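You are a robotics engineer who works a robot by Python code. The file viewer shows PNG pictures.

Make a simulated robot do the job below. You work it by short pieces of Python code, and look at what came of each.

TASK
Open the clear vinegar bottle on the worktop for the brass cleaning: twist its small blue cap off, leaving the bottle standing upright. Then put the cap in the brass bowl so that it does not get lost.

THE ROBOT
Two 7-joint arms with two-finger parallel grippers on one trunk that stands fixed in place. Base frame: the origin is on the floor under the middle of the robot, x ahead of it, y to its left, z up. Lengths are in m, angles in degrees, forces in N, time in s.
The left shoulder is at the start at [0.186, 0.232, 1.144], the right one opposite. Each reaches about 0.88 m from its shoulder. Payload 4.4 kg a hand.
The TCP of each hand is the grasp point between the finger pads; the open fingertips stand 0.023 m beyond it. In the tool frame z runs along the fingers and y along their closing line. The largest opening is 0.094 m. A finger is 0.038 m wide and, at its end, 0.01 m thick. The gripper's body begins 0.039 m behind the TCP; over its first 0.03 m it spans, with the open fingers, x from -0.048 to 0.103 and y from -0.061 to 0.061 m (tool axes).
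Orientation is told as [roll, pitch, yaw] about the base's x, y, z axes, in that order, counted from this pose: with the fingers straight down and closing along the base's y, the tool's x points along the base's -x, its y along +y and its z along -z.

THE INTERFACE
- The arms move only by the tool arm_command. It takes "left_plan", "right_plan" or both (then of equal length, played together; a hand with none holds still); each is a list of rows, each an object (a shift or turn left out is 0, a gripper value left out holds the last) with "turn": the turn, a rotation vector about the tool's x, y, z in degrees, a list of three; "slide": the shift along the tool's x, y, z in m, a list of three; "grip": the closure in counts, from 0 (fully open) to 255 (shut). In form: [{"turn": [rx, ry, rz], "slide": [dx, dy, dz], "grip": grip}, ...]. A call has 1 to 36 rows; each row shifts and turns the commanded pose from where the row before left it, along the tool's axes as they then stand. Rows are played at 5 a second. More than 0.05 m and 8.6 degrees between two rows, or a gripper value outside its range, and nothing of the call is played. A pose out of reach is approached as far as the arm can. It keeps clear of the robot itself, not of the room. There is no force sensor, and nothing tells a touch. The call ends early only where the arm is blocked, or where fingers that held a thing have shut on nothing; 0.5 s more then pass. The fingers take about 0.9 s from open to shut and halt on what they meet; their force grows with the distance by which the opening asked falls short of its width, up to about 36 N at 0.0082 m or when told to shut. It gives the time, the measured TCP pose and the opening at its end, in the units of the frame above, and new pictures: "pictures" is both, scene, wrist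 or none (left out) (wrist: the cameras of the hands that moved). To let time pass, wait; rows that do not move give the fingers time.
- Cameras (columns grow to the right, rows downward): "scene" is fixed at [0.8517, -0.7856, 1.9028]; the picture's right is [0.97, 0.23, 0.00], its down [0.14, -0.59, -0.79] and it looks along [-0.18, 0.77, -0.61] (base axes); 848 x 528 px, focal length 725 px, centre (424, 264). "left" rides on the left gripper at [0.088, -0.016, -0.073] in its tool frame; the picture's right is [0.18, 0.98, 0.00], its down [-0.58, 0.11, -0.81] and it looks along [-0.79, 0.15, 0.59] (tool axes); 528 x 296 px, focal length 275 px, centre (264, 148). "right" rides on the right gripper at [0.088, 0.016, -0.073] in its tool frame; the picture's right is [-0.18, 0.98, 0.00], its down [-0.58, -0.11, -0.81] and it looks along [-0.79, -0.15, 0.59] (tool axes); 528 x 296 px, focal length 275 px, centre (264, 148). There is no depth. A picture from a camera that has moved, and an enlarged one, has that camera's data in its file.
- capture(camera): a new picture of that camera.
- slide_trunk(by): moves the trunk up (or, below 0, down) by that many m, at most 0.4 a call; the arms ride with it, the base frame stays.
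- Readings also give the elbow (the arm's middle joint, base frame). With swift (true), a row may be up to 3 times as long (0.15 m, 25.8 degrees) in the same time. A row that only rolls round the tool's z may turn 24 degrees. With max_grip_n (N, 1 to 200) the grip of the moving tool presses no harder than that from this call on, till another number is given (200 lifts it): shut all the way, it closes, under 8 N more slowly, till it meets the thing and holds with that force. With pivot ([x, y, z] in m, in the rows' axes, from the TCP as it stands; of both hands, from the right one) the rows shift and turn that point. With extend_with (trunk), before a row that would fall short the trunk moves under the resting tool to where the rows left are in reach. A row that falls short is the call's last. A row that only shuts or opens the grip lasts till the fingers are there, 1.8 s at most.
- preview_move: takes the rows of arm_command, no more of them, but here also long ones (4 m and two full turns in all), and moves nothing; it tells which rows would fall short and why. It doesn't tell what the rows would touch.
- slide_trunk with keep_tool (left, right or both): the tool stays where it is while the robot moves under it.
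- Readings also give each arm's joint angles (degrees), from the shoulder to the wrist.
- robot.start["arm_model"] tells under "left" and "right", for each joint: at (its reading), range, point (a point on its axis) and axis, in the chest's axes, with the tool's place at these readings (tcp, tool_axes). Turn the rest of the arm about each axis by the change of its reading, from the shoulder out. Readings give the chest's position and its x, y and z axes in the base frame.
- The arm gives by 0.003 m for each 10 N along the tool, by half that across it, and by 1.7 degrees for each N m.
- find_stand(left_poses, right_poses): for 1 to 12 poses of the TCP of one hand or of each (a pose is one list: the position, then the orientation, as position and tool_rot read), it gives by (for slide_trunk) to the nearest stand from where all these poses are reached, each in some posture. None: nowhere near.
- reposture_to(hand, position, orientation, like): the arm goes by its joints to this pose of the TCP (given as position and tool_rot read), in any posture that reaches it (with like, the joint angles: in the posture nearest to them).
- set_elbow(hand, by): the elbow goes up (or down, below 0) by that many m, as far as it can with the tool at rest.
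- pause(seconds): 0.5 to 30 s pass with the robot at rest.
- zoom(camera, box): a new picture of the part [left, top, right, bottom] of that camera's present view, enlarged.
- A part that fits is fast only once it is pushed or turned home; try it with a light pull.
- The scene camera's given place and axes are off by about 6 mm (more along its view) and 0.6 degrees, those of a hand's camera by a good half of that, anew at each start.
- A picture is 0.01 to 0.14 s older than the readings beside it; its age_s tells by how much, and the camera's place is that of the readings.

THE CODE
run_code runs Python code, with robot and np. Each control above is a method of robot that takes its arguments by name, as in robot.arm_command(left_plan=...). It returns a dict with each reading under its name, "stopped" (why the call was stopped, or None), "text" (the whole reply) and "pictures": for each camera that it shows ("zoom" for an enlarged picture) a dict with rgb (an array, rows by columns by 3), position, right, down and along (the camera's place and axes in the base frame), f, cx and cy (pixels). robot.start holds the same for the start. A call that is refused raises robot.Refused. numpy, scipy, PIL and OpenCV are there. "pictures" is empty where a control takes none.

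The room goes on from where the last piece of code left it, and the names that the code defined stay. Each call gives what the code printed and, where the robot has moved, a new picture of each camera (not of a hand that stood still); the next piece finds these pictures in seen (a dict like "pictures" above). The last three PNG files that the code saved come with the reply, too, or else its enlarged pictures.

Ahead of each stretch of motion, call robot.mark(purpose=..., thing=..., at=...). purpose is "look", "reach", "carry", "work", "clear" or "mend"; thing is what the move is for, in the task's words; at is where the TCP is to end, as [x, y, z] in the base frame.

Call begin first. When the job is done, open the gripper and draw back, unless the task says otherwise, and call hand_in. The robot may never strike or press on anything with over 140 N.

Request:
begin()

```text
The code runs in /workdir/runs/start0.
time: 0.0
left_position: [0.4196, 0.1854, 1.3769]
left_tool_rot: [0.0, 0.0, -0.1]
left_width: 0.0941
left_joint angles: [160.7, 80.1, -72.0, 111.1, 145.2, -115.2, 81.4]
left_elbow: [0.3597, 0.4833, 1.3667]
right_position: [0.4396, -0.1331, 1.2934]
right_tool_rot: [0.0, 0.1, -0.1]
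right_width: 0.0941
right_joint angles: [130.9, 66.4, -42.8, 119.5, -44.4, 115.2, -80.3]
right_elbow: [0.4672, -0.4388, 1.2878]
trunk travel left (down, up): [-0.127, 0.261]
chest position: [0.1436, -0.0011, 1.1194]
chest axes: [[0.899, -0.0002, -0.4379], [0.0002, 1.0, 0.0], [0.4379, -0.0001, 0.899]]
at 0 s; pictures: scene, right, left
```

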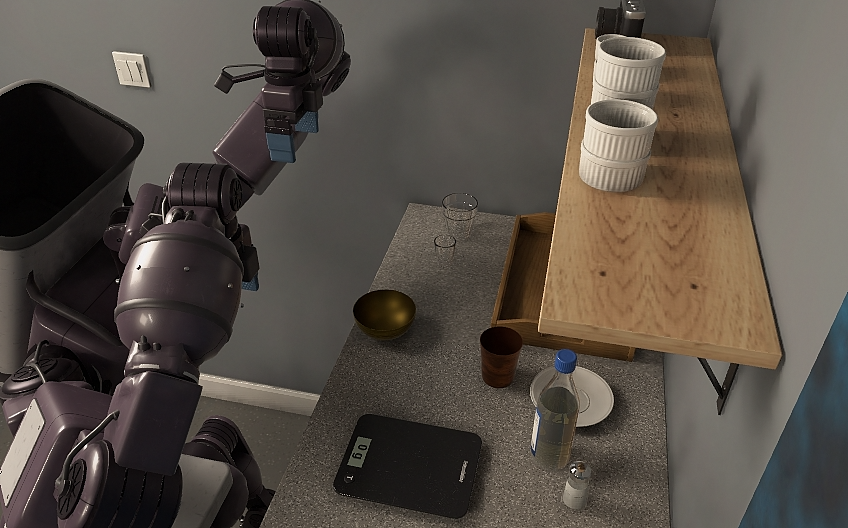

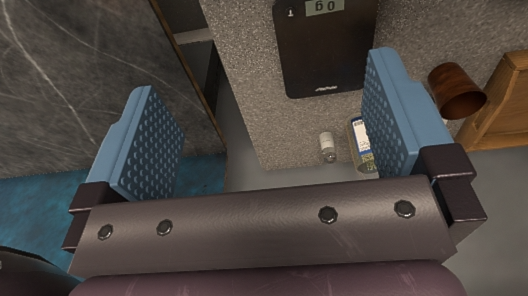

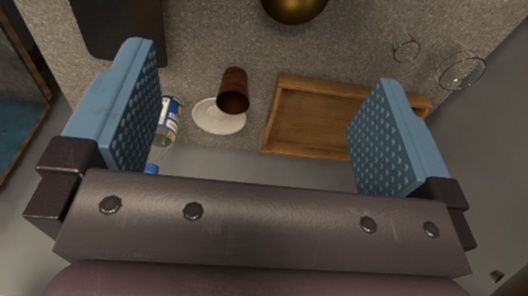

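```python
s=robot.start
print(s.keys())
import json
print(s['arm_model'])
for k,p in s['pictures'].items():
    print(k,{a:(b if a!='rgb' else b.shape) for a,b in p.items()})
z=robot.zoom(camera='scene',box=[470,320,682,528])
print({a:(b if a!='rgb' else b.shape) for a,b in z['pictures']['zoom'].items()})
z2=robot.zoom(camera='left',box=[110,60,270,190])
z3=robot.zoom(camera='right',box=[290,70,500,200])
```

```text
dict_keys(['stopped', 'text', 'time', 'left_position', 'left_tool_rot', 'left_width', 'left_joint angles', 'left_elbow', 'right_position', 'right_tool_rot', 'right_width', 'right_joint angles', 'right_elbow', 'trunk travel left (down, up)', 'chest position', 'chest axes', 'pictures', 'arm_model'])
{'left': {'at': [160.68, 80.07, -71.97, 111.09, 145.15, -115.17, 81.38], 'range': [[-66.0, 170.0], [-23.0, 147.0], [-147.0, 147.0], [2.0, 144.0], [-164.0, 164.0], [-115.0, 115.0], [-172.0, 172.0]], 'point': [[0.02, 0.1708, 0.0], [0.0272, 0.2322, 0.0406], [0.0442, 0.3135, 0.1163], [0.0833, 0.4814, 0.3162], [0.0804, 0.3961, 0.3932], [0.065, 0.1857, 0.4969], [0.089, 0.1857, 0.4475]], 'axis': [[0.0, -0.9553, -0.2955], [-0.9437, -0.0978, 0.316], [-0.1508, -0.7232, -0.674], [0.9885, -0.1187, -0.0938], [0.0656, 0.895, -0.4412], [-0.8891, -0.1483, -0.433], [-0.4378, 0.0001, 0.8991]], 'slides': [False, False, False, False, False, False, False], 'tcp': [0.1359, 0.1857, 0.3513], 'tool_axes': [[-0.8991, 0.0016, -0.4378], [0.0015, 1.0, 0.0006], [0.4378, -0.0001, -0.8991]]}, 'right': {'at': [130.94, 66.44, -42.76, 119.52, -44.38, 115.16, -80.26], 'range': [[-66.0, 170.0], [-23.0, 147.0], [-147.0, 147.0], [2.0, 144.0], [-164.0, 164.0], [-115.0, 115.0], [-172.0, 172.0]], 'point': [[0.02, -0.1708, 0.0], [0.0365, -0.2341, 0.0346], [0.0919, -0.3012, 0.1056], [0.2182, -0.436, 0.2942],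 [0.1946, -0.3431, 0.3578], [0.1185, -0.1335, 0.432], [0.1426, -0.1335, 0.3825]], 'axis': [[0.0, -0.9553, 0.2955], [0.6552, -0.2232, -0.7217], [0.4931, -0.5974, 0.6325], [-0.8651, -0.414, 0.2834], [-0.3235, 0.892, 0.3157], [-0.8865, -0.169, -0.4308], [0.437, 0.0002, -0.8994]], 'slides': [False, False, False, False, False, False, False], 'tcp': [0.1893, -0.1334, 0.2863], 'tool_axes': [[-0.8994, 0.0001, -0.437], [0.0, 1.0, 0.0002], [0.437, 0.0002, -0.8994]]}}
scene {'position': array([ 0.8517, -0.7856,  1.9028]), 'right': array([0.974 , 0.2264, 0.    ]), 'down': array([ 0.138 , -0.5937, -0.7928]), 'along': array([-0.1795,  0.7722, -0.6095]), 'f': 725.3, 'cx': 424.0, 'cy': 264.0, 'age_s': 0.045, 'rgb': (528, 848, 3)}
right {'position': array([ 0.3506, -0.1152,  1.3666]), 'right': array([1.833e-01, 9.830e-01, 4.000e-04]), 'down': array([ 0.5817, -0.1088,  0.806 ]), 'along': array([ 0.7924, -0.1475, -0.5919]), 'f': 275.3, 'cx': 264.0, 'cy': 148.0, 'age_s': 0.023, 'rgb': (296, 528, 3)}
left {'position': array([0.3317, 0.17  , 1.4494]), 'right': array([-0.1819,  0.9833, -0.    ]), 'down': array([0.5817, 0.1076, 0.8062]), 'along': array([ 0.7928,  0.1467, -0.5916]), 'f': 275.3, 'cx': 264.0, 'cy': 148.0, 'age_s': 0.055, 'rgb': (296, 528, 3)}
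{'position': array([ 0.8517, -0.7856,  1.9028]), 'right': array([0.974 , 0.2264, 0.    ]), 'down': array([ 0.138 , -0.5937, -0.7928]), 'along': array([-0.1795,  0.7722, -0.6095]), 'f': 1841.2, 'cx': 38.2, 'cy': -142.2, 'age_s': 0.045, 'rgb': (528, 848, 3)}
at 0 s; pictures: 002_zoom.png, 003_zoom.png, 004_zoom.png
```

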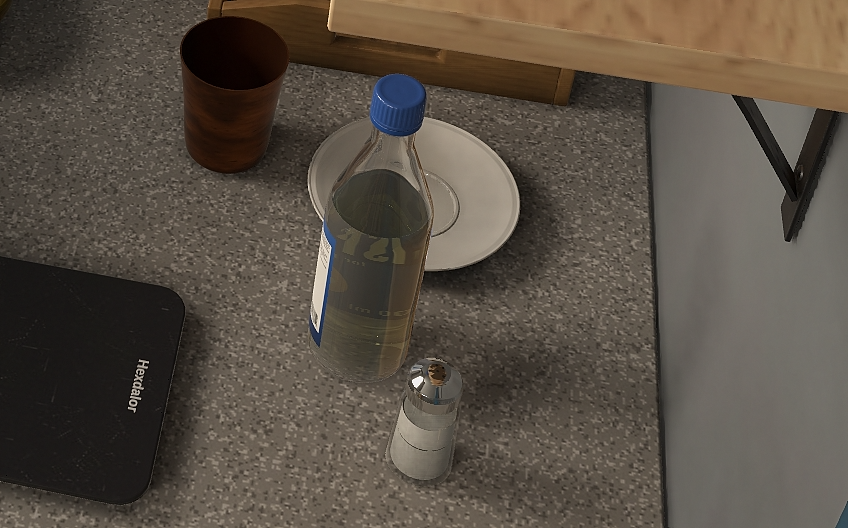

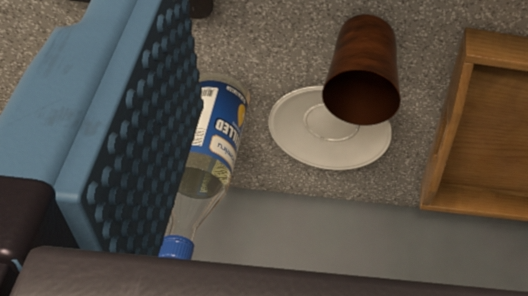

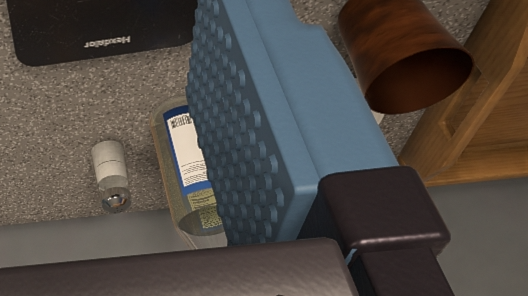

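```python
from PIL import Image
P0=s['pictures']
def ray(p,u,v):
    d=p['along']+p['right']*(u-p['cx'])/p['f']+p['down']*(v-p['cy'])/p['f']
    return np.array(p['position']),d/np.linalg.norm(d)
def tri(*rs):
    A=np.zeros((3,3));b=np.zeros(3)
    for o,d in rs:
        M=np.eye(3)-np.outer(d,d);A+=M;b+=M@o
    x=np.linalg.solve(A,b)
    return x.round(4),[round(float(np.linalg.norm(np.cross(x-o,d))),4) for o,d in rs]
def proj(p,x):
    r=np.array(x)-p['position'];zz=r@p['along']
    return np.array([p['cx']+p['f']*(r@p['right'])/zz,p['cy']+p['f']*(r@p['down'])/zz])
def onz(p,u,v,zz):
    o,d=ray(p,u,v);return (o+d*(zz-o[2])/d[2]).round(4)
ZS=z['pictures']['zoom'];ZL=z2['pictures']['zoom'];ZR=z3['pictures']['zoom']
print('cup rim',tri(ray(ZS,234,53),ray(ZL,361,97),ray(ZR,418,80)))
print('plate',tri(ray(ZS,413,193),ray(ZL,330,127)))
print('shaker top',tri(ray(ZS,436,372),ray(ZR,116,204)))
print('cap bottom',tri(ray(ZS,397,117),ray(ZL,178,247)))
print('tray corner',tri(ray(P0['scene'],634,347),ray(ZL,422,207)))
print('glass big',tri(ray(P0['scene'],460,203),ray(P0['left'],462,73)))
print('glass small',tri(ray(P0['scene'],444.5,241),ray(P0['left'],406,51)))
a=robot.zoom(camera='scene',box=[500,335,640,425])['pictures']['zoom']
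b=robot.zoom(camera='scene',box=[490,400,630,490])['pictures']['zoom']
c=robot.zoom(camera='scene',box=[320,270,460,360])['pictures']['zoom']
```

```text
cup rim (array([0.7741, 0.1779, 0.9993]), [0.0062, 0.0035, 0.0029])
plate (array([0.9114, 0.147 , 0.9178]), [0.0041, 0.0041])
shaker top (array([ 0.9293, -0.0612,  0.9891]), [0.0031, 0.0031])
cap bottom (array([0.887 , 0.0168, 1.1198]), [0.0055, 0.0055])
tray corner (array([1.0176, 0.2787, 0.9435]), [0.0072, 0.0072])
glass big (array([0.6122, 0.6292, 0.9888]), [0.0067, 0.0067])
glass small (array([0.6017, 0.5066, 0.9622]), [0.0058, 0.0058])
at 0 s; pictures: 005_zoom.png, 006_zoom.png, 007_zoom.png
```

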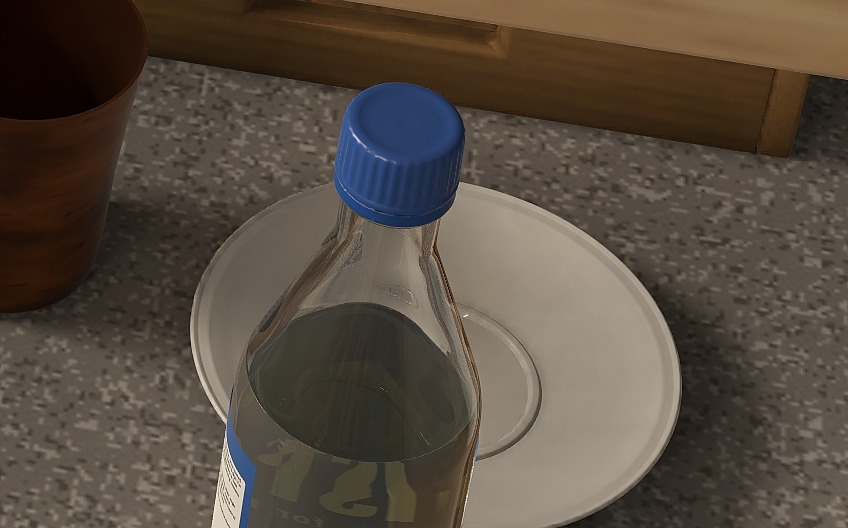

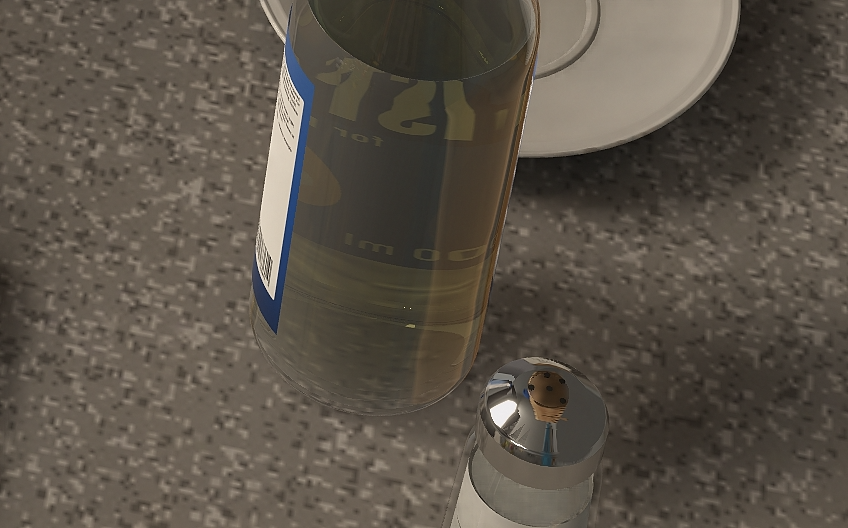

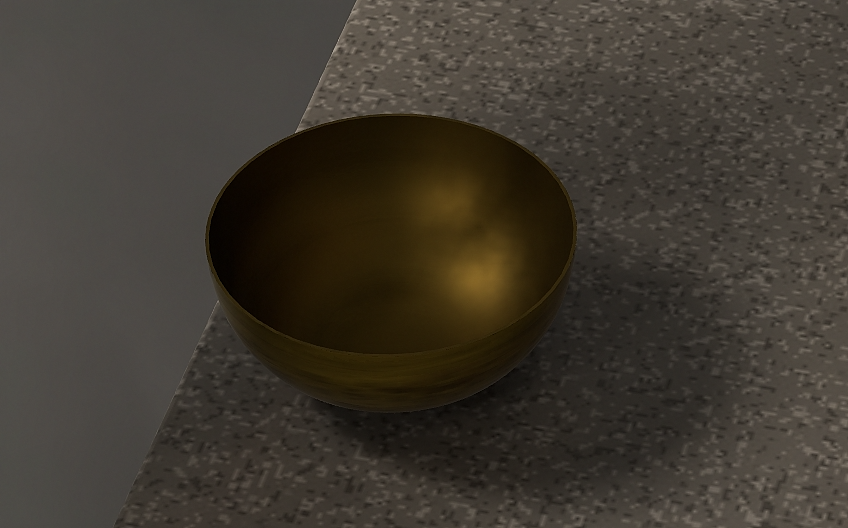

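```python
S=P0['scene']
print('scale corners',tri(ray(S,480,435),ray(P0['left'],164,66)),tri(ray(S,463,515),ray(P0['right'],290,97)))
print('logo',tri(ray(ZS,139,386),ray(ZR,108,43)))
print('cup base',tri(ray(ZS,227,143),ray(ZL,367,32)))
for zz in (0.88,0.9,0.92):
    print(zz,'back edge',onz(S,664,355,zz),onz(S,669,525,zz),'front',onz(S,409,204,zz),onz(S,262,525,zz), 'L',onz(P0['left'],230,149,zz),'R',onz(P0['right'],262,170,zz),onz(P0['right'],300,168,zz))
def onx(p,u,v,xx):
    o,d=ray(p,u,v);return (o+d*(xx-o[0])/d[0]).round(4)
for xx in (1.07,1.08,1.09):
    q=onx(S,781,353,xx);print(q,onx(S,710,38,xx),onz(S,539,319,q[2]),onz(S,585,29,q[2]),onx(S,720,414,xx))
for zz in (0.94,0.95,0.96,0.97):
    print('bowl',onz(c,391,234,zz),onz(c,206,238,zz),onz(c,577,230,zz), onz(P0['left'],295,24,zz))
print('cap top',[onz(a,405,124,zz) for zz in (1.12,1.13,1.14)])
print('base',[onz(b,362,335,zz) for zz in (0.9,0.91,0.92)])
```

```text
scale corners (array([0.7644, 0.0156, 0.9224]), [0.0016, 0.0016]) (array([ 0.7659, -0.1393,  0.9234]), [0.0047, 0.0047])
logo (array([ 0.753, -0.063,  0.927]), [0.0058, 0.0058])
cup base (array([0.7735, 0.1788, 0.9016]), [0.0024, 0.0024])
0.88 back edge [1.0827 0.329  0.88  ] [ 1.0794 -0.0597  0.88  ] front [0.4548 0.75   0.88  ] [ 0.4546 -0.2049  0.88  ] L [1.1223 0.1948 0.88  ] R [ 1.1232 -0.2659  0.88  ] [ 1.1341 -0.1397  0.88  ]
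0.9 back edge [1.0782 0.3072 0.9   ] [ 1.0749 -0.0739  0.9   ] front [0.4626 0.72   0.9   ] [ 0.4624 -0.2163  0.9   ] L [1.0945 0.1939 0.9   ] R [ 1.0915 -0.2597  0.9   ] [ 1.1018 -0.1387  0.9   ]
0.92 back edge [1.0736 0.2854 0.92  ] [ 1.0705 -0.0881  0.92  ] front [0.4703 0.69   0.92  ] [ 0.4701 -0.2276  0.92  ] L [1.0668 0.1931 0.92  ] R [ 1.0597 -0.2535  0.92  ] [ 1.0696 -0.1377  0.92  ]
[ 1.07   -0.227   1.4158] [1.07   0.6283 1.4131] [ 0.8411 -0.2306  1.4158] [0.8406 0.6159 1.4158] [ 1.07   -0.1287  1.2179]
[ 1.08   -0.2014  1.3935] [1.08   0.6931 1.3906] [ 0.8406 -0.2052  1.3935] [0.8401 0.6801 1.3935] [ 1.08   -0.0987  1.1866]
[ 1.09   -0.1758  1.3712] [1.09   0.7579 1.3682] [ 0.8401 -0.1798  1.3712] [0.8396 0.7443 1.3712] [ 1.09   -0.0686  1.1552]
bowl [0.5248 0.2686 0.94  ] [0.4636 0.2522 0.94  ] [0.5864 0.2851 0.94  ] [0.604  0.2815 0.94  ]
bowl [0.5282 0.2576 0.95  ] [0.4676 0.2415 0.95  ] [0.5892 0.2739 0.95  ] [0.5986 0.2793 0.95  ]
bowl [0.5316 0.2467 0.96  ] [0.4717 0.2307 0.96  ] [0.5919 0.2628 0.96  ] [0.5933 0.2771 0.96  ]
bowl [0.535  0.2357 0.97  ] [0.4757 0.2199 0.97  ] [0.5947 0.2517 0.97  ] [0.5879 0.2749 0.97  ]
cap top [array([0.8845, 0.0315, 1.12  ]), array([0.884 , 0.0211, 1.13  ]), array([0.8836, 0.0107, 1.14  ])]
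base [array([0.8831, 0.0128, 0.9   ]), array([0.8828, 0.0048, 0.91  ]), array([ 0.8825, -0.0032,  0.92  ])]
at 0 s; pictures: none, as the robot has not moved
```

```python
from scipy.spatial.transform import Rotation as Rot
R0=np.diag([-1.,1,-1])
def R_of(rpy): return Rot.from_euler('xyz',rpy,degrees=True).as_matrix()@R0
def rpy_of(R): return Rot.from_matrix(R@R0.T).as_euler('xyz',degrees=True)
def side(h,p=0):
    h=np.radians(h);p=np.radians(p)
    zz=np.array([np.cos(h)*np.cos(p),np.sin(h)*np.cos(p),-np.sin(p)])
    xx=np.array([np.cos(h)*np.sin(p),np.sin(h)*np.sin(p),np.cos(p)])
    return np.column_stack([xx,np.cross(zz,xx),zz])
print(rpy_of(side(25,10)))
L=[[0.885,0.017,1.135,0,0,y] for y in (0,90,180,-90)]+[[0.885,0.017,1.16,0,0,0]]
print(robot.find_stand(left_poses=L)['text'])
print(robot.find_stand(right_poses=L)['text'])
print(robot.find_stand(left_poses=L,right_poses=[[0.885,0.017,1.01,*rpy_of(side(25,10))]]*5)['text'])
w=robot.zoom(camera='scene',box=[160,0,440,175])['pictures']['zoom']
for dz in (0,0.107,0.162,0.2,0.21): print(dz,proj(w,np.array(s['left_position'])+[0,0,dz]))
w2=robot.zoom(camera='scene',box=[40,150,400,375])['pictures']['zoom']
for dz in (0,0.107,0.162,0.2,0.21): print(dz,proj(w2,np.array(s['right_position'])+[0,0,dz]))
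w3=robot.zoom(camera='scene',box=[520,270,800,445])['pictures']['zoom']
```

```text
[-1.27222187e-14  8.00000000e+01 -1.55000000e+02]
by: None
by: None
by: None
0 [414.84829624 378.65042699]
0.107 [391.76284442 182.01774766]
0.162 [378.77972479  71.43270834]
0.2 [369.31399659  -9.19259252]
0.21 [366.75156192 -31.0183899 ]
0 [447.86900661 337.20279048]
0.107 [414.31587629 179.01779924]
0.162 [395.06670655  88.2683008 ]
0.2 [380.85612126  21.27302234]
0.21 [376.98327673   3.01464012]
at 0 s; pictures: scene, 011_zoom.png, 012_zoom.png, 013_zoom.png
```

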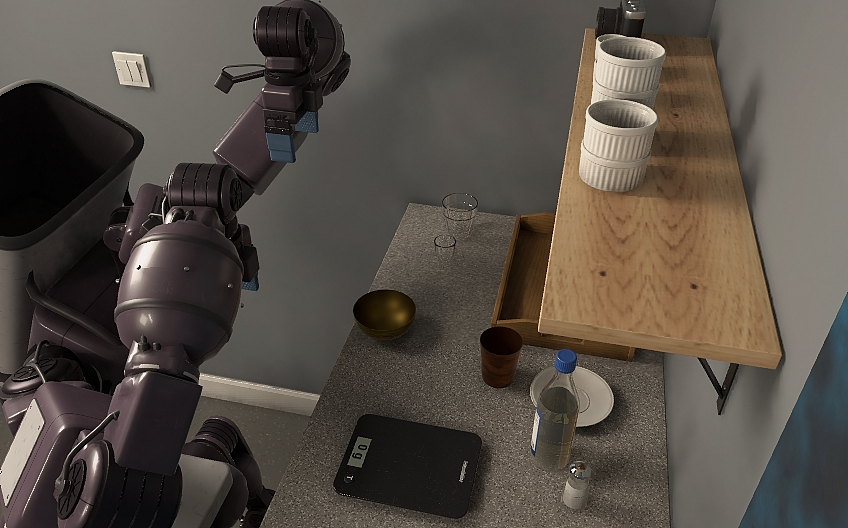

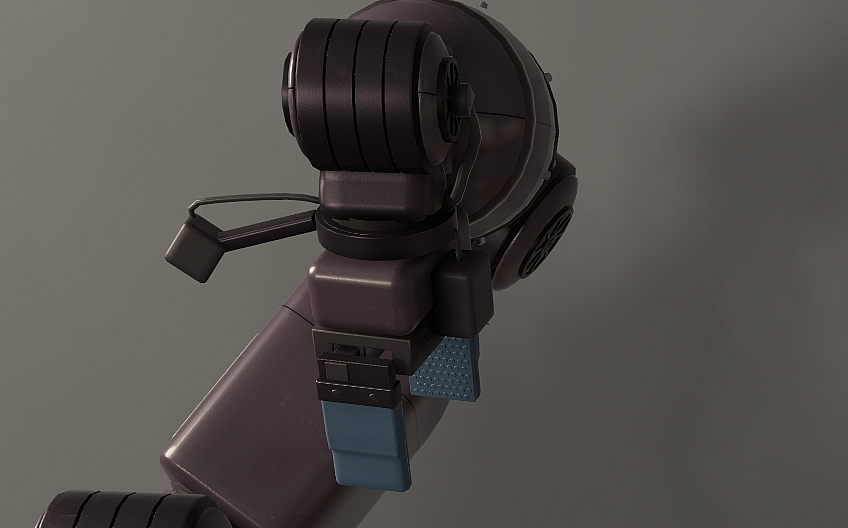

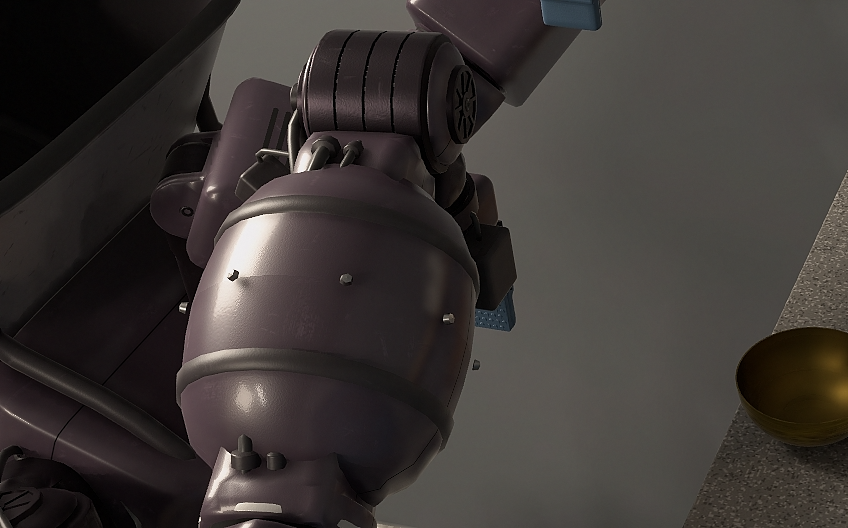

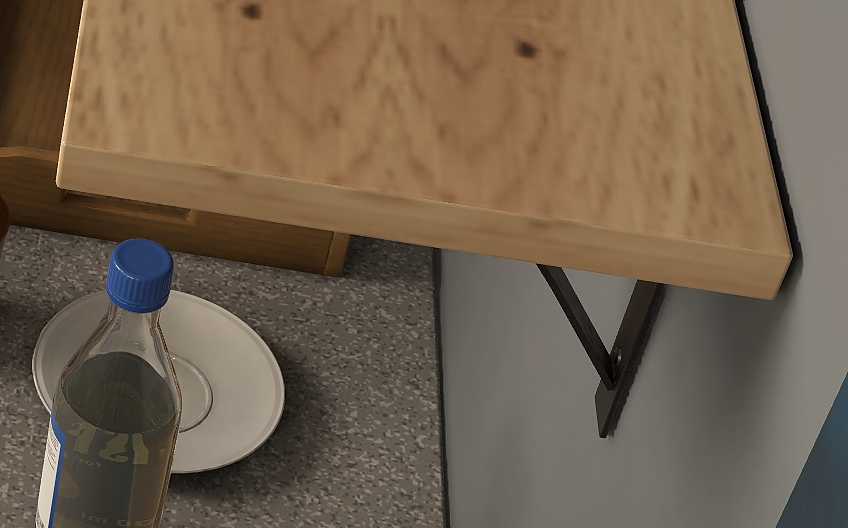

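```python
for x,y in [(0.885,0.017),(0.87,0.02),(0.86,0.03),(0.85,0.03),(0.84,0.03),(0.82,0.05),(0.80,0.06),(0.75,0.07),(0.7,0.08),(0.65,0.08)]:
    print(x,y,robot.find_stand(left_poses=[[x,y,1.135,0,0,0],[x,y,1.165,0,0,0]])['text'], '|',robot.find_stand(left_poses=[[x,y,1.135,0,0,0]])['text'],'|',robot.find_stand(right_poses=[[x,y,1.01,*rpy_of(side(25,10))]])['text'])
```

```text
0.885 0.017 by: None | by: None | by: -0.1
0.87 0.02 by: None | by: None | by: 0.0
0.86 0.03 by: None | by: -0.1 | by: 0.0
0.85 0.03 by: None | by: -0.1 | by: 0.0
0.84 0.03 by: -0.1 | by: -0.1 | by: 0.0
0.82 0.05 by: -0.1 | by: -0.1 | by: 0.0
0.8 0.06 by: -0.1 | by: -0.1 | by: 0.0
0.75 0.07 by: -0.1 | by: -0.1 | by: 0.0
0.7 0.08 by: 0.0 | by: 0.0 | by: 0.0
0.65 0.08 by: 0.0 | by: 0.0 | by: 0.0
at 0 s; pictures: scene
```

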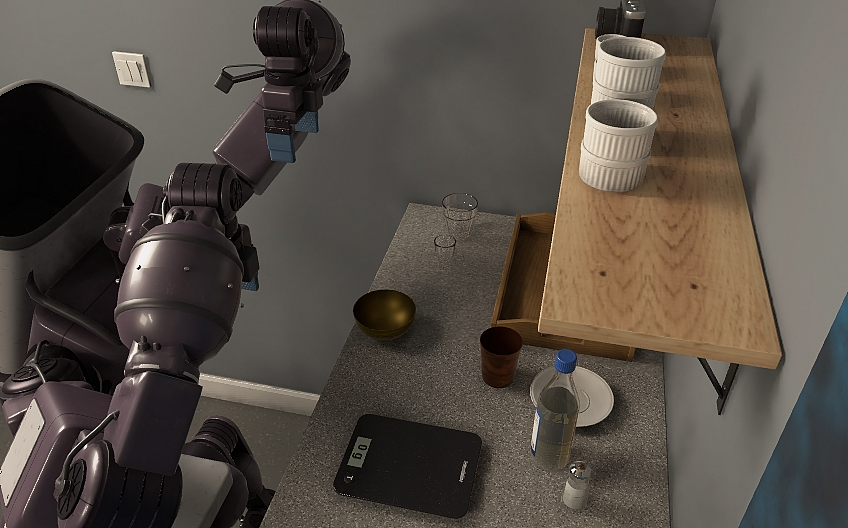

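```python
e=robot.zoom(camera='left',box=[440,246,528,296])['pictures']['zoom']
e2=robot.zoom(camera='right',box=[400,200,528,296])['pictures']['zoom']
e3=robot.zoom(camera='scene',box=[630,340,770,428])['pictures']['zoom']
for xx in (1.07,1.08,1.09): print(onx(P0['left'],497,272,xx),onx(w3,603,436,xx),onx(w3,773,299,xx))
print(robot.preview_move(left_plan=[{'slide':[-(0.885-0.4196),0.017-0.1854,1.3769-1.138]}])['text'])
```

```text
[1.07   1.012  1.2622] [ 1.07   -0.1271  1.2151] [ 1.07   -0.23    1.3971]
[1.08   1.0234 1.2596] [ 1.08   -0.0969  1.1836] [ 1.08   -0.2045  1.374 ]
[1.09   1.0348 1.2571] [ 1.09   -0.0667  1.1521] [ 1.09   -0.1791  1.3508]
left hand would fall short: row 1 (row 1: the arm is stretched; short by 0.027 m and 0.0 degrees; the last pose is in reach with the trunk moved by -0.05 m; with extend_with the robot looks for a place from which the rows are in reach)
at 0 s; pictures: scene, 046_zoom.png, 047_zoom.png, 048_zoom.png
```

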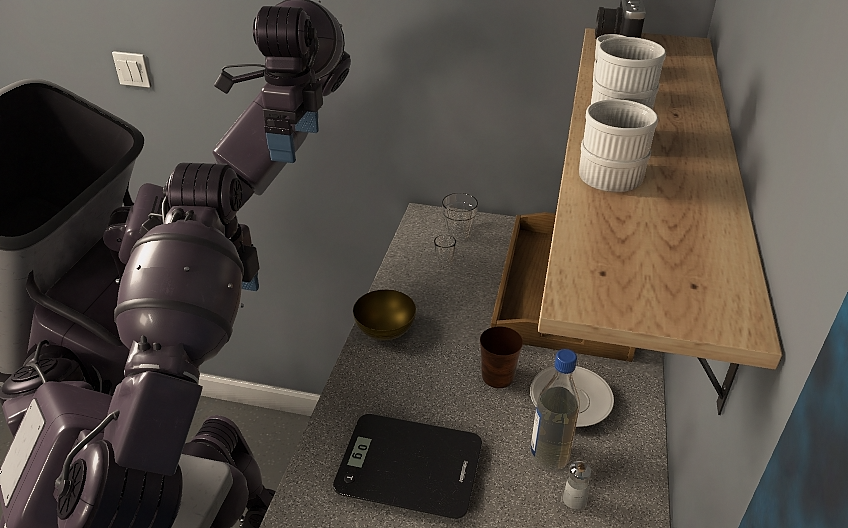

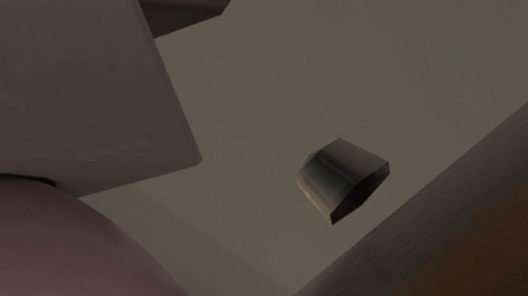

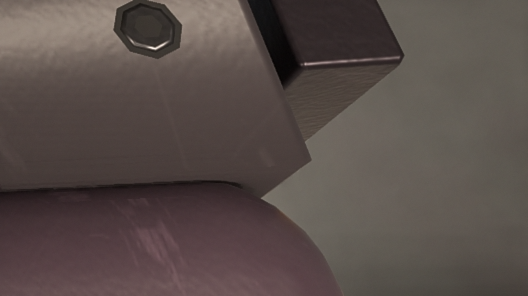

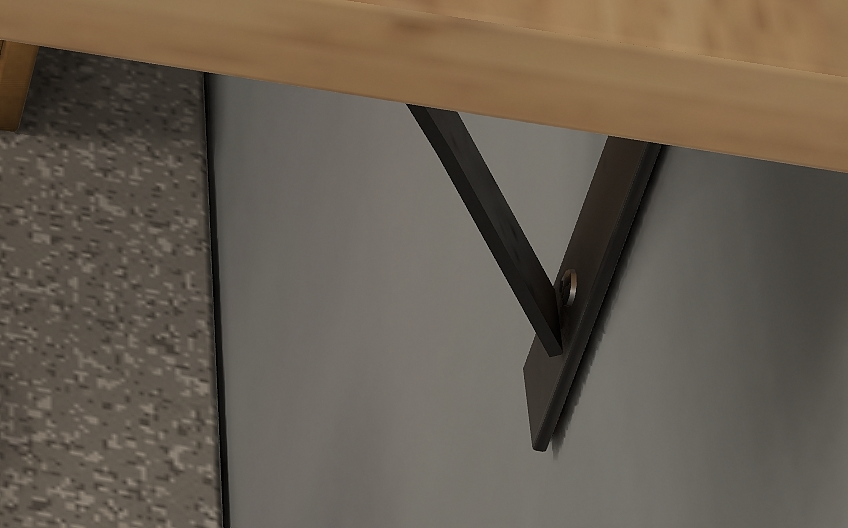

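```python
import re,time
from scipy.optimize import least_squares
AM=s['arm_model']
def fk(h,q,st):
    m=AM[h];T=np.eye(4);pts=[]
    for i in range(7):
        p=np.array(m['point'][i]);ax=np.array(m['axis'][i]);ax=ax/np.linalg.norm(ax)
        pts.append(T[:3,:3]@p+T[:3,3])
        R=Rot.from_rotvec(ax*np.radians(q[i]-m['at'][i])).as_matrix()
        Ti=np.eye(4);Ti[:3,:3]=R;Ti[:3,3]=p-R@p;T=T@Ti
    C=np.array(st['chest axes']).T;c0=np.array(st['chest position'])
    return C@(T[:3,:3]@np.array(m['tcp'])+T[:3,3])+c0, C@T[:3,:3]@np.array(m['tool_axes']).T, np.array([C@p+c0 for p in pts])
for h in ('left','right'):
    p,R,pts=fk(h,s[h+'_joint angles'],s);print(p.round(4),rpy_of(R).round(1));print(pts.round(3))
for zz in (1.138,1.165):
  for x in (0.885,0.895,0.905,0.915,0.925,0.94):
    t=robot.preview_move(left_plan=[{'slide':[-(x-0.4196),0.017-0.1854,1.3769-zz]}])['text']
    print(zz,x,t[40:200])
```

```text
[0.4195 0.1848 1.3757] [ 0.   0.1 -0.1]
[[0.162 0.17  1.111]
 [0.186 0.231 1.144]
 [0.234 0.312 1.205]
 [0.357 0.48  1.367]
 [0.388 0.395 1.438]
 [0.42  0.185 1.538]
 [0.42  0.185 1.483]]
[ 0.4394 -0.1345  1.2936] [-0.1  0.1  0. ]
[[ 0.162 -0.172  1.111]
 [ 0.192 -0.235  1.135]
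 [ 0.272 -0.302  1.174]
 [ 0.469 -0.437  1.288]
 [ 0.475 -0.344  1.356]
 [ 0.44  -0.134  1.456]
 [ 0.44  -0.134  1.4  ]]
1.138 0.885 : the arm is stretched; short by 0.027 m and 0.0 degrees; the last pose is in reach with the trunk moved by -0.05 m; with extend_with the robot looks for a plac
1.138 0.895 : the arm is stretched; short by 0.04 m and 0.0 degrees; the last pose is in reach with the trunk moved by -0.1 m; with extend_with the robot looks for a place 
1.138 0.905 : the arm is stretched; short by 0.05 m and 0.0 degrees; no clear posture reaches the last pose from here; with extend_with the robot looks for a place from whi
1.138 0.915 : the arm is stretched; short by 0.062 m and 0.0 degrees; no clear posture reaches the last pose from here; with extend_with the robot looks for a place from wh
1.138 0.925 : the arm is stretched; short by 0.074 m and 0.0 degrees; no clear posture reaches the last pose from here; with extend_with the robot looks for a place from wh
1.138 0.94 : the arm is stretched; short by 0.092 m and 0.0 degrees; no clear posture reaches the last pose from here; with extend_with the robot looks for a place from wh
1.165 0.885 : the arm is stretched; short by 0.035 m and 0.0 degrees; the last pose is in reach with the trunk moved by -0.1 m; with extend_with the robot looks for a place
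1.165 0.895 : the arm is stretched; short by 0.047 m and 0.0 degrees; no clear posture reaches the last pose from here; with extend_with the robot looks for a place from wh
1.165 0.905 : the arm is stretched; short by 0.058 m and 0.0 degrees; no clear posture reaches the last pose from here; with extend_with the robot looks for a place from wh
1.165 0.915 : the arm is stretched; short by 0.07 m and 0.0 degrees; no clear posture reaches the last pose from here; with extend_with the robot looks for a place from whi
1.165 0.925 : the arm is stretched; short by 0.081 m and 0.0 degrees; no clear posture reaches the last pose from here; with extend_with the robot looks for a place from wh
1.165 0.94 : the arm is stretched; short by 0.098 m and 0.0 degrees; no clear posture reaches the last pose from here; with extend_with the robot looks for a place from wh
at 0 s; pictures: scene
```

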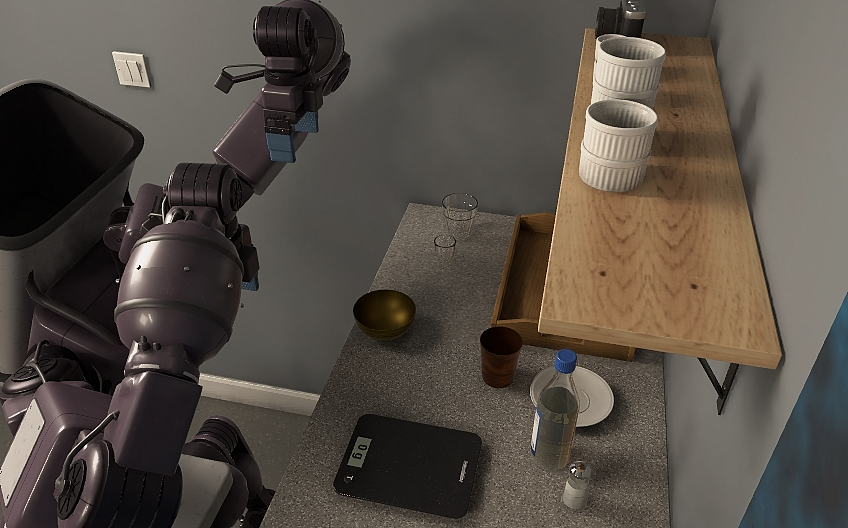

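```python
from PIL import ImageDraw
def overlay(p,circles,name,pts=(),sc=1):
    im=Image.fromarray(p['rgb']).convert('RGB')
    if sc!=1: im=im.resize((im.width*sc,im.height*sc),Image.LANCZOS)
    d=ImageDraw.Draw(im)
    for (x,y,zz,r) in circles:
        for t in np.linspace(0,2*np.pi,90):
            u,v=proj(p,[x+r*np.cos(t),y+r*np.sin(t),zz])*sc
            d.ellipse([u-0.7,v-0.7,u+0.7,v+0.7],fill=(0,255,0))
    for q in pts:
        u,v=proj(p,q)*sc;d.ellipse([u-2,v-2,u+2,v+2],fill=(255,0,0))
    im.save(name)
bx,by=0.8835,0.012
circ=[(bx,by,1.138,0.015),(bx,by,1.117,0.016),(bx,by,1.045,0.031),(bx,by,1.025,0.033),(bx,by,0.93,0.033),(bx,by,0.905,0.03),(0.924,-0.068,0.905,0.02),(0.924,-0.068,0.98,0.017)]
zz_=robot.zoom(camera='scene',box=[420,340,700,515])['pictures']['zoom']
overlay(zz_,circ,'o1.png')
def ik(h,p,R,q0,st,elbow_z=None):
    lo,hi=np.array(AM[h]['range']).T
    def f(q):
        pp,RR,pts=fk(h,q,st)
        r=[*(pp-p)*100,*Rot.from_matrix(RR@R.T).as_rotvec()*20,*(q-q0)*1e-4]
        if elbow_z is not None: r.append((pts[3][2]-elbow_z)*3)
        return r
    r=least_squares(f,np.clip(q0,lo+1e-3,hi-1e-3),bounds=(lo,hi))
    pp,RR,pts=fk(h,r.x,st)
    return r.x,np.linalg.norm(pp-p),np.degrees(np.linalg.norm(Rot.from_matrix(RR@R.T).as_rotvec())),pts
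ang=np.radians(36)
stg={'chest position':[0.2,0,1.02],'chest axes':[[np.cos(ang),0,-np.sin(ang)],[0,1,0],[np.sin(ang),0,np.cos(ang)]]}
def Rz(a): return Rot.from_euler('z',a,degrees=True).as_matrix()
for sign in (1,-1):
    q=np.array(s['right_joint angles']);print(sign)
    for t in np.linspace(0,1,11):
        p=(1-t)*np.array([0.44,-0.133,1.19])+t*np.array([0.88,0.012,0.98])
        R=side(30*t,90-80*t)@Rz(sign*180*(1-t))
        q,e1,e2_,pts=ik('right',p,R,q,stg)
        print(q.round(0),round(e1,3),round(e2_,1),pts[3].round(2))
```

```text
1
[144.  67. -40. 126. -37. 114. -70.] 0.0 0.0 [ 0.53 -0.43  1.19]
[140.  65. -41. 126. -51. 115. -95.] 0.0 0.0 [ 0.54 -0.42  1.17]
[ 136.   63.  -41.  126.  -65.  115. -121.] 0.0 0.0 [ 0.56 -0.41  1.15]
[ 131.   61.  -43.  126.  -80.  113. -147.] 0.0 0.0 [ 0.57 -0.41  1.13]
[ 139.   67.  -60.  127.  -90.   97. -172.] 0.001 0.5 [ 0.54 -0.43  1.16]
[ 170.   66. -108.  131. -106.   66. -172.] 0.02 10.4 [ 0.48 -0.41  1.27]
[ 170.   62. -120.  130. -133.   55. -172.] 0.029 15.1 [ 0.5  -0.38  1.27]
[ 170.   56. -133.  122. -160.   42. -172.] 0.031 15.0 [ 0.51 -0.35  1.28]
[ 170.   43. -141.  112. -164.   42. -172.] 0.038 14.6 [ 0.53 -0.27  1.28]
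[ 170.   29. -147.  104. -164.   47. -172.] 0.036 22.3 [ 0.53 -0.19  1.28]
[ 167.   24. -147.   99. -164.   54. -172.] 0.05 37.1 [ 0.54 -0.15  1.26]
-1
[144.  67. -40. 126. -37. 114. -70.] 0.0 0.0 [ 0.53 -0.43  1.19]
[143.  67. -45. 126. -50. 112. -62.] 0.0 0.0 [ 0.53 -0.43  1.19]
[142.  67. -49. 127. -64. 109. -52.] 0.0 0.0 [ 0.54 -0.43  1.18]
[139.  67. -53. 127. -77. 105. -41.] 0.0 0.0 [ 0.54 -0.43  1.16]
[135.  66. -56. 126. -91.  99. -29.] 0.0 0.0 [ 0.55 -0.43  1.15]
[ 131.   64.  -57.  125. -104.   93.  -16.] 0.0 0.0 [ 0.56 -0.42  1.12]
[ 125.   62.  -58.  123. -117.   87.   -2.] 0.0 0.0 [ 0.57 -0.42  1.09]
[ 118.   60.  -56.  119. -130.   79.   12.] 0.0 0.0 [ 0.58 -0.41  1.05]
[ 110.   55.  -53.  114. -142.   71.   25.] 0.0 0.0 [ 0.59 -0.4   1.  ]
[ 102.   50.  -48.  107. -153.   60.   37.] 0.0 0.0 [ 0.59 -0.38  0.94]
[  95.   42.  -41.   97. -161.   48.   47.] 0.0 0.0 [ 0.58 -0.35  0.89]
at 0 s; pictures: o1.png
```

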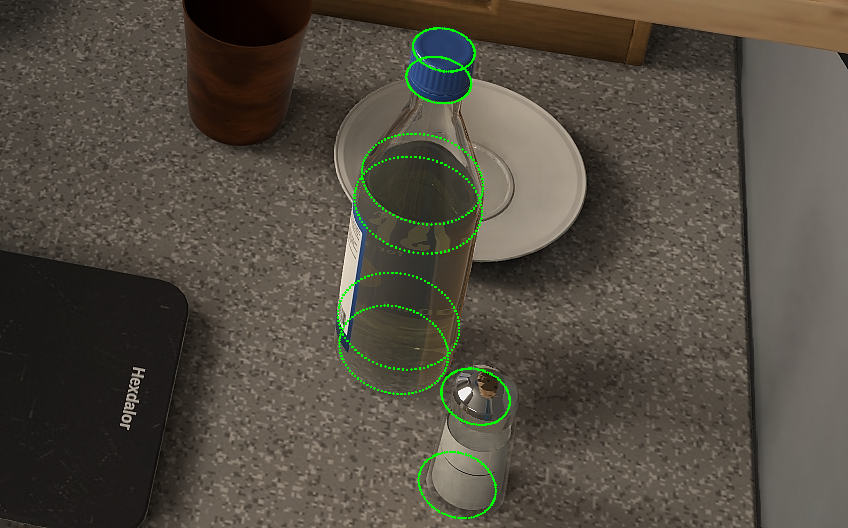

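```python
for hd,pt in ((30,10),(20,10),(30,20),(10,15)):
  for ez in (1.0,1.05,1.1,1.15):
    for q0 in ([110,50,-60,100,-160,50,40],[110,50,-60,100,20,-50,-140],[110,50,-60,100,160,50,40]):
        q,e1,e2_,pts=ik('right',np.array([0.88,0.012,0.98]),side(hd,pt),np.array(q0,float),stg,ez)
        print(hd,pt,ez,q.round(0),round(e1,3),round(e2_,1),pts[3].round(2))
```

```text
30 10 1.0 [ 108.   51.  -61.   98. -164.   43.   68.] 0.0 0.1 [ 0.59 -0.38  0.97]
30 10 1.0 [ 113.   53.  -69.   98.   14.  -42. -104.] 0.0 0.0 [ 0.6  -0.38  1.  ]
30 10 1.0 [ 163.   37. -147.   97.  164.   40.  166.] 0.002 1.9 [ 0.56 -0.24  1.25]
30 10 1.05 [ 109.   51.  -63.   98. -164.   43.   69.] 0.0 0.2 [ 0.59 -0.38  0.97]
30 10 1.05 [122.  55. -83.  98.  11. -40. -91.] 0.0 0.0 [ 0.6  -0.38  1.05]
30 10 1.05 [ 163.   37. -147.   97.  164.   40.  166.] 0.002 1.9 [ 0.56 -0.24  1.25]
30 10 1.1 [ 109.   52.  -64.   98. -164.   43.   70.] 0.0 0.3 [ 0.59 -0.38  0.98]
30 10 1.1 [132.  55. -97.  98.   6. -38. -76.] 0.0 0.0 [ 0.59 -0.37  1.1 ]
30 10 1.1 [ 163.   37. -147.   97.  164.   40.  166.] 0.002 1.9 [ 0.56 -0.24  1.25]
30 10 1.15 [ 110.   52.  -65.   98. -164.   42.   71.] 0.001 0.5 [ 0.59 -0.38  0.98]
30 10 1.15 [ 143.   53. -112.   98.    1.  -38.  -60.] 0.0 0.0 [ 0.59 -0.34  1.15]
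30 10 1.15 [ 163.   37. -147.   97.  164.   40.  166.] 0.002 1.9 [ 0.56 -0.24  1.25]
20 10 1.0 [ 122.   52.  -80.   98. -164.   53.   86.] 0.003 3.0 [ 0.6  -0.36  1.05]
20 10 1.0 [114.  50. -70.  99.  10. -55. -99.] 0.0 0.0 [ 0.6  -0.36  1.  ]
20 10 1.0 [ 88. -23.  24.  97. 164.  58. -20.] 0.005 5.1 [ 0.46 -0.01  0.8 ]
20 10 1.05 [ 124.   52.  -83.   98. -164.   53.   88.] 0.003 3.0 [ 0.6  -0.36  1.06]
20 10 1.05 [123.  52. -83.  99.  11. -53. -88.] 0.0 0.0 [ 0.6  -0.36  1.05]
20 10 1.05 [ 88. -23.  24.  97. 164.  58. -20.] 0.005 5.1 [ 0.46 -0.01  0.8 ]
20 10 1.1 [ 126.   53.  -85.   98. -164.   52.   90.] 0.003 3.0 [ 0.6  -0.36  1.07]
20 10 1.1 [133.  52. -97.  99.  10. -51. -77.] 0.0 0.0 [ 0.6  -0.35  1.1 ]
20 10 1.1 [ 88. -23.  24.  97. 164.  58. -20.] 0.005 5.1 [ 0.46 -0.01  0.8 ]
20 10 1.15 [ 128.   53.  -88.   98. -164.   52.   92.] 0.003 3.0 [ 0.6  -0.36  1.07]
20 10 1.15 [ 143.   50. -111.   99.    9.  -50.  -64.] 0.0 0.0 [ 0.59 -0.33  1.15]
20 10 1.15 [ 88. -23.  24.  97. 164.  58. -20.] 0.005 5.1 [ 0.46 -0.01  0.8 ]
30 20 1.0 [ 113.   52.  -65.   96. -148.   47.   60.] 0.0 0.0 [ 0.6  -0.37  1.  ]
30 20 1.0 [ 113.   52.  -65.   96.   32.  -47. -120.] 0.0 0.0 [ 0.6  -0.37  1.  ]
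30 20 1.0 [ 165.   38. -147.   95.  164.   27.  167.] 0.003 3.9 [ 0.55 -0.24  1.26]
30 20 1.05 [ 122.   54.  -78.   97. -149.   42.   71.] 0.0 0.0 [ 0.6  -0.38  1.05]
30 20 1.05 [ 122.   54.  -78.   97.   31.  -42. -109.] 0.0 0.0 [ 0.6  -0.38  1.05]
30 20 1.05 [ 165.   38. -147.   95.  164.   27.  167.] 0.003 3.9 [ 0.55 -0.24  1.26]
30 20 1.1 [ 132.   55.  -92.   97. -151.   38.   83.] 0.0 0.0 [ 0.59 -0.37  1.1 ]
30 20 1.1 [132.  55. -92.  97.  29. -38. -97.] 0.0 0.0 [ 0.59 -0.37  1.1 ]
30 20 1.1 [ 165.   38. -147.   95.  164.   27.  167.] 0.003 3.9 [ 0.55 -0.24  1.26]
30 20 1.15 [ 142.   54. -108.   97. -156.   33.   98.] 0.0 0.0 [ 0.59 -0.35  1.15]
30 20 1.15 [ 142.   54. -108.   97.   24.  -33.  -82.] 0.0 0.0 [ 0.59 -0.35  1.15]
30 20 1.15 [ 165.   38. -147.   95.  164.   27.  167.] 0.003 3.9 [ 0.55 -0.24  1.26]
10 15 1.0 [ 118.   48.  -72.   97. -164.   67.   82.] 0.0 0.0 [ 0.61 -0.34  1.02]
10 15 1.0 [ 115.   47.  -68.   97.   15.  -68. -101.] 0.0 0.0 [ 0.61 -0.34  1.  ]
10 15 1.0 [ 89. -23.  23.  96. 156.  60. -13.] 0.0 0.0 [ 0.46 -0.01  0.8 ]
10 15 1.05 [ 124.   49.  -81.   97. -162.   65.   89.] 0.0 0.0 [ 0.61 -0.34  1.05]
10 15 1.05 [124.  49. -81.  97.  18. -65. -91.] 0.0 0.0 [ 0.61 -0.34  1.05]
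10 15 1.05 [ 89. -23.  23.  96. 156.  60. -13.] 0.0 0.0 [ 0.46 -0.01  0.8 ]
10 15 1.1 [ 133.   49.  -94.   97. -159.   62.   98.] 0.0 0.0 [ 0.61 -0.33  1.1 ]
10 15 1.1 [133.  49. -94.  97.  21. -62. -82.] 0.0 0.0 [ 0.61 -0.33  1.1 ]
10 15 1.1 [ 89. -23.  23.  96. 156.  60. -13.] 0.0 0.0 [ 0.46 -0.01  0.8 ]
10 15 1.15 [ 143.   47. -108.   97. -157.   58.  109.] 0.0 0.0 [ 0.6  -0.31  1.15]
10 15 1.15 [ 143.   47. -108.   97.   23.  -58.  -71.] 0.0 0.0 [ 0.6  -0.31  1.15]
10 15 1.15 [ 89. -23.  23.  96. 156.  60. -13.] 0.0 0.1 [ 0.46 -0.01  0.8 ]
at 0 s; pictures: none, as the robot has not moved
```

```python
robot.mark(purpose='reach',thing='vinegar bottle',at=[0.879,0.010,0.985])
st=robot.slide_trunk(by=-0.08)
print(st['text'])
```

```text
time: 1.5
left_position: [0.4971, 0.1837, 1.2461]
left_tool_rot: [-0.4, 10.3, -0.2]
left_width: 0.0941
left_joint angles: [169.6, 81.0, -72.6, 113.0, 148.0, -115.2, 84.8]
left_elbow: [0.4544, 0.4836, 1.2403]
right_position: [0.4344, -0.1331, 1.2175]
right_tool_rot: [0.3, -0.6, 0.1]
right_width: 0.0941
right_joint angles: [151.5, 66.3, -39.5, 124.7, -35.9, 115.2, -67.2]
right_elbow: [0.5381, -0.4197, 1.2074]
trunk travel left (down, up): [-0.047, 0.341]
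chest position: [0.2019, -0.0003, 1.0386]
chest axes: [[0.7435, 0.0003, -0.6687], [0.0, 1.0, 0.0004], [0.6687, -0.0003, 0.7435]]
the left hand was carried 0.077 m aside
at 2 s; pictures: scene, right, left
```

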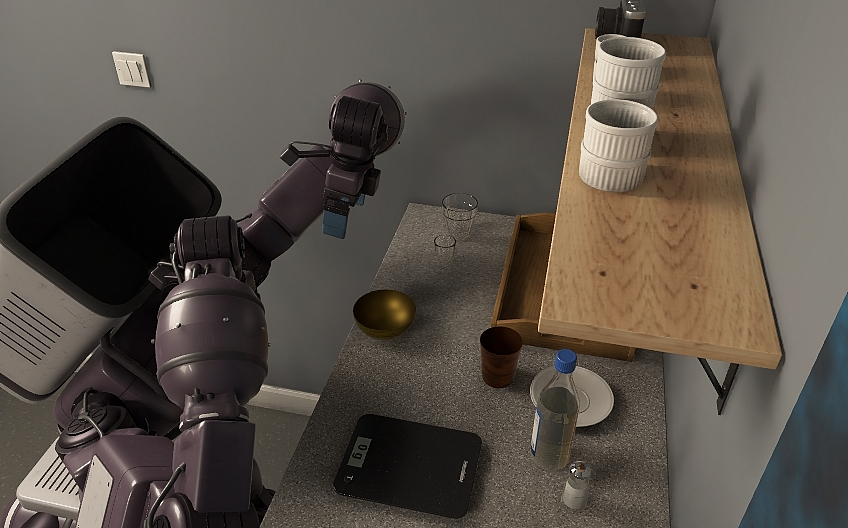

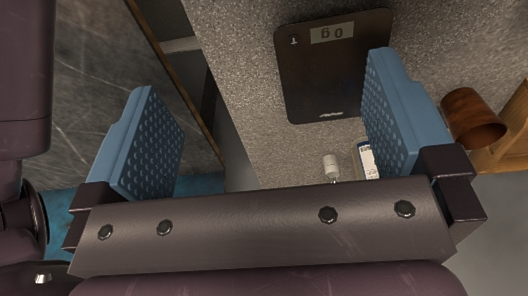

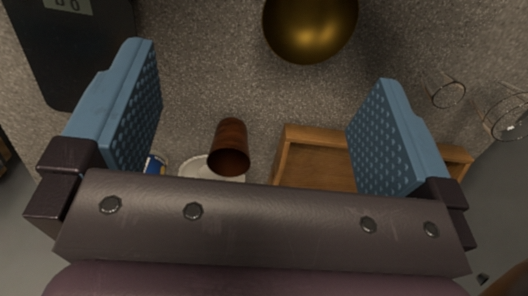

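```python
P1=dict(seen)
for h in ('left','right'):
    p,R,pts=fk(h,st[h+'_joint angles'],st);print(p.round(4),rpy_of(R).round(1),pts[1].round(3))
Rg=side(30,10)
B=np.array([0.885,0.015,0.98])
pre=B-Rg[:,2]*0.105+[0,0,0.012]
qp,e1,e2_,pts=ik('right',pre,Rg,np.array([140,55,-97,110,6,-50,-76.]),st,1.13)
print(pre,qp.round(1),e1,e2_,pts.round(3))
q0=np.array(st['right_joint angles'])
for t in np.linspace(0,1,11):
    p,R,pts=fk('right',q0*(1-t)+qp*t,st);print(round(t,1),p.round(3),R[:,2].round(2),R[:,0].round(2),pts[5].round(3),pts[3].round(3))
qg,e1,e2_,pts=ik('right',B,Rg,qp,st);print(qg.round(1),pts.round(3))
for pos in ([0.85,0.03,1.14],[0.85,0.03,1.168],[0.85,0.015,1.168]):
  for ez in (1.2,1.25):
    q,e1,e2_,pts=ik('left',np.array(pos),R_of([0,0,0]),np.array([160,20,-72,40,150,-110,40.]),st,ez);print(q.round(0),round(e1,4),round(e2_,1),pts[3].round(3))
print(robot.preview_move(left_plan=[{'slide':list(R_of(st['left_tool_rot']).T@(np.array([0.85,0.03,1.168])-st['left_position'])),'turn':list(Rot.from_matrix(R_of(st['left_tool_rot']).T@R0).as_rotvec(degrees=True))}])['text'])
print('bowl',tri(ray(c,391,234),ray(P1['left'],311,17)))
```

```text
[0.4964 0.1848 1.2463] [-0.3 10.2 -0.2] [0.247 0.232 1.054]
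[ 0.4348 -0.1342  1.2171] [ 0.2 -0.6 -0.1] [ 0.251 -0.233  1.047]
[ 0.7954488  -0.03670241  1.01023306] [140.4  68.4 -98.2 118.8   6.5 -46.9 -77.3] 3.439193152449438e-09 6.306757378928296e-07 [[ 0.217 -0.171  1.025]
 [ 0.252 -0.234  1.043]
 [ 0.337 -0.301  1.071]
 [ 0.557 -0.436  1.13 ]
 [ 0.61  -0.337  1.103]
 [ 0.657 -0.116  1.038]
 [ 0.704 -0.089  1.029]]
0.0 [ 0.435 -0.134  1.217] [ 0.01  0.   -1.  ] [-1.    0.   -0.01] [ 0.433 -0.135  1.379] [ 0.534 -0.42   1.209]
0.1 [ 0.427 -0.091  1.203] [-0.23  0.17 -0.96] [-0.97  0.01  0.24] [ 0.465 -0.119  1.358] [ 0.538 -0.42   1.202]
0.2 [ 0.426 -0.048  1.198] [-0.43  0.35 -0.83] [-0.89  0.02  0.46] [ 0.495 -0.105  1.333] [ 0.541 -0.42   1.195]
0.3 [ 0.438 -0.008  1.199] [-0.53  0.54 -0.65] [-0.76  0.03  0.65] [ 0.525 -0.095  1.304] [ 0.544 -0.421  1.187]
0.4 [0.466 0.029 1.201] [-0.53  0.72 -0.44] [-0.61  0.03  0.79] [ 0.552 -0.088  1.272] [ 0.547 -0.422  1.179]
0.5 [0.509 0.057 1.198] [-0.42  0.87 -0.25] [-0.45  0.04  0.89] [ 0.577 -0.084  1.238] [ 0.55  -0.424  1.171]
0.6 [0.567 0.074 1.185] [-0.2   0.97 -0.1 ] [-0.3   0.04  0.95] [ 0.6   -0.084  1.201] [ 0.552 -0.425  1.163]
0.7 [0.632 0.075 1.158] [ 0.08  1.   -0.02] [-0.16  0.03  0.99] [ 0.619 -0.087  1.162] [ 0.554 -0.428  1.155]
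0.8 [0.697 0.057 1.118] [ 0.38  0.93 -0.02] [-0.04  0.04  1.  ] [ 0.636 -0.093  1.121] [ 0.555 -0.43   1.147]
0.9 [0.754 0.019 1.067] [ 0.65  0.75 -0.08] [0.06 0.06 1.  ] [ 0.648 -0.103  1.08 ] [ 0.556 -0.433  1.138]
1.0 [ 0.795 -0.037  1.01 ] [ 0.85  0.49 -0.17] [0.15 0.09 0.98] [ 0.657 -0.116  1.038] [ 0.557 -0.436  1.13 ]
[136.6  55.3 -97.5  97.2   4.2 -38.6 -76.1] [[ 0.217 -0.171  1.025]
 [ 0.252 -0.234  1.042]
 [ 0.352 -0.281  1.062]
 [ 0.599 -0.365  1.101]
 [ 0.667 -0.275  1.075]
 [ 0.747 -0.065  1.008]
 [ 0.794 -0.038  0.999]]
[ 154.   39.  -85.   49.  108. -106.   45.] 0.0 0.0 [0.594 0.241 1.2  ]
[ 165.   37. -114.   49.  132.  -95.   39.] 0.0 0.0 [0.568 0.225 1.25 ]
[ 154.   37.  -78.   43.  102. -111.   43.] 0.0 0.0 [0.594 0.225 1.2  ]
[ 165.   36. -111.   43.  130. -100.   37.] 0.0 0.0 [0.567 0.215 1.25 ]
[ 154.   34.  -78.   41.  102. -111.   43.] 0.0 0.0 [0.593 0.209 1.2  ]
[ 166.   33. -113.   41.  132. -100.   37.] 0.0 0.0 [0.566 0.198 1.25 ]
every row is in reach
bowl (array([0.5307, 0.2602, 0.9508]), [0.0037, 0.0037])
at 2 s; pictures: scene
```

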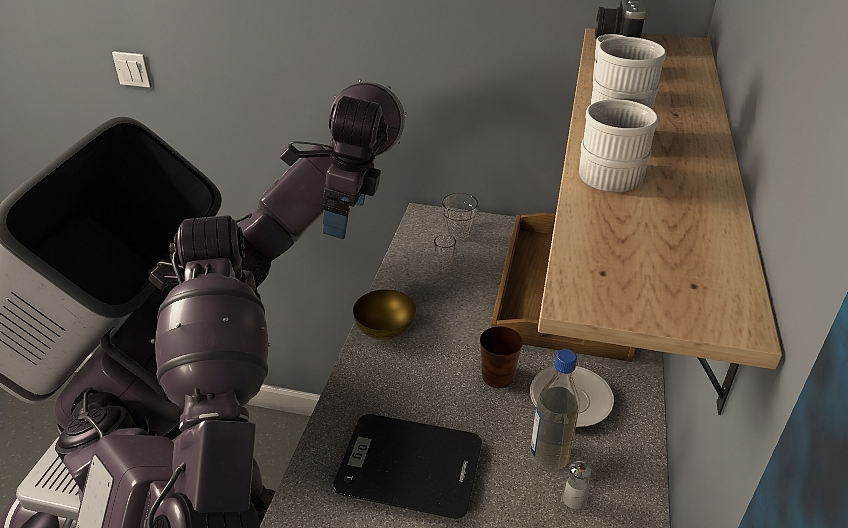

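```python
pre=B-Rg[:,2]*0.12+[0,0,0.012]
qp,e1,e2_,pts=ik('right',pre,Rg,qp,st,1.15)
print(pre,qp.round(1))
robot.mark(purpose='reach',thing='vinegar bottle',at=[0.879,0.011,0.98])
st=robot.reposture_to(hand='right',position=[float(v) for v in pre],orientation=[float(v) for v in rpy_of(Rg)],like=[float(v) for v in qp])
print(st['text'])
```

```text
[ 0.78265578 -0.04408847  1.01283778] [ 145.3   69.6 -103.9  121.5    5.   -47.6  -73. ]
time: 6.6
left_position: [0.5013, 0.1852, 1.2421]
left_tool_rot: [-0.3, 10.7, -0.1]
left_width: 0.0941
left_joint angles: [169.6, 81.0, -72.6, 113.0, 148.1, -115.3, 85.0]
left_elbow: [0.4576, 0.4831, 1.2401]
right_position: [0.7828, -0.045, 1.0123]
right_tool_rot: [-0.3, 80.3, -150.2]
right_width: 0.0941
right_joint angles: [144.5, 70.3, -102.2, 122.2, 5.3, -48.0, -74.3]
right_elbow: [0.5484, -0.4394, 1.1436]
trunk travel left (down, up): [-0.047, 0.341]
chest position: [0.2048, 0.0008, 1.0352]
chest axes: [[0.738, 0.0001, -0.6748], [0.0, 1.0, 0.0001], [0.6748, -0.0001, 0.738]]
at 7 s; pictures: scene, right, left
```

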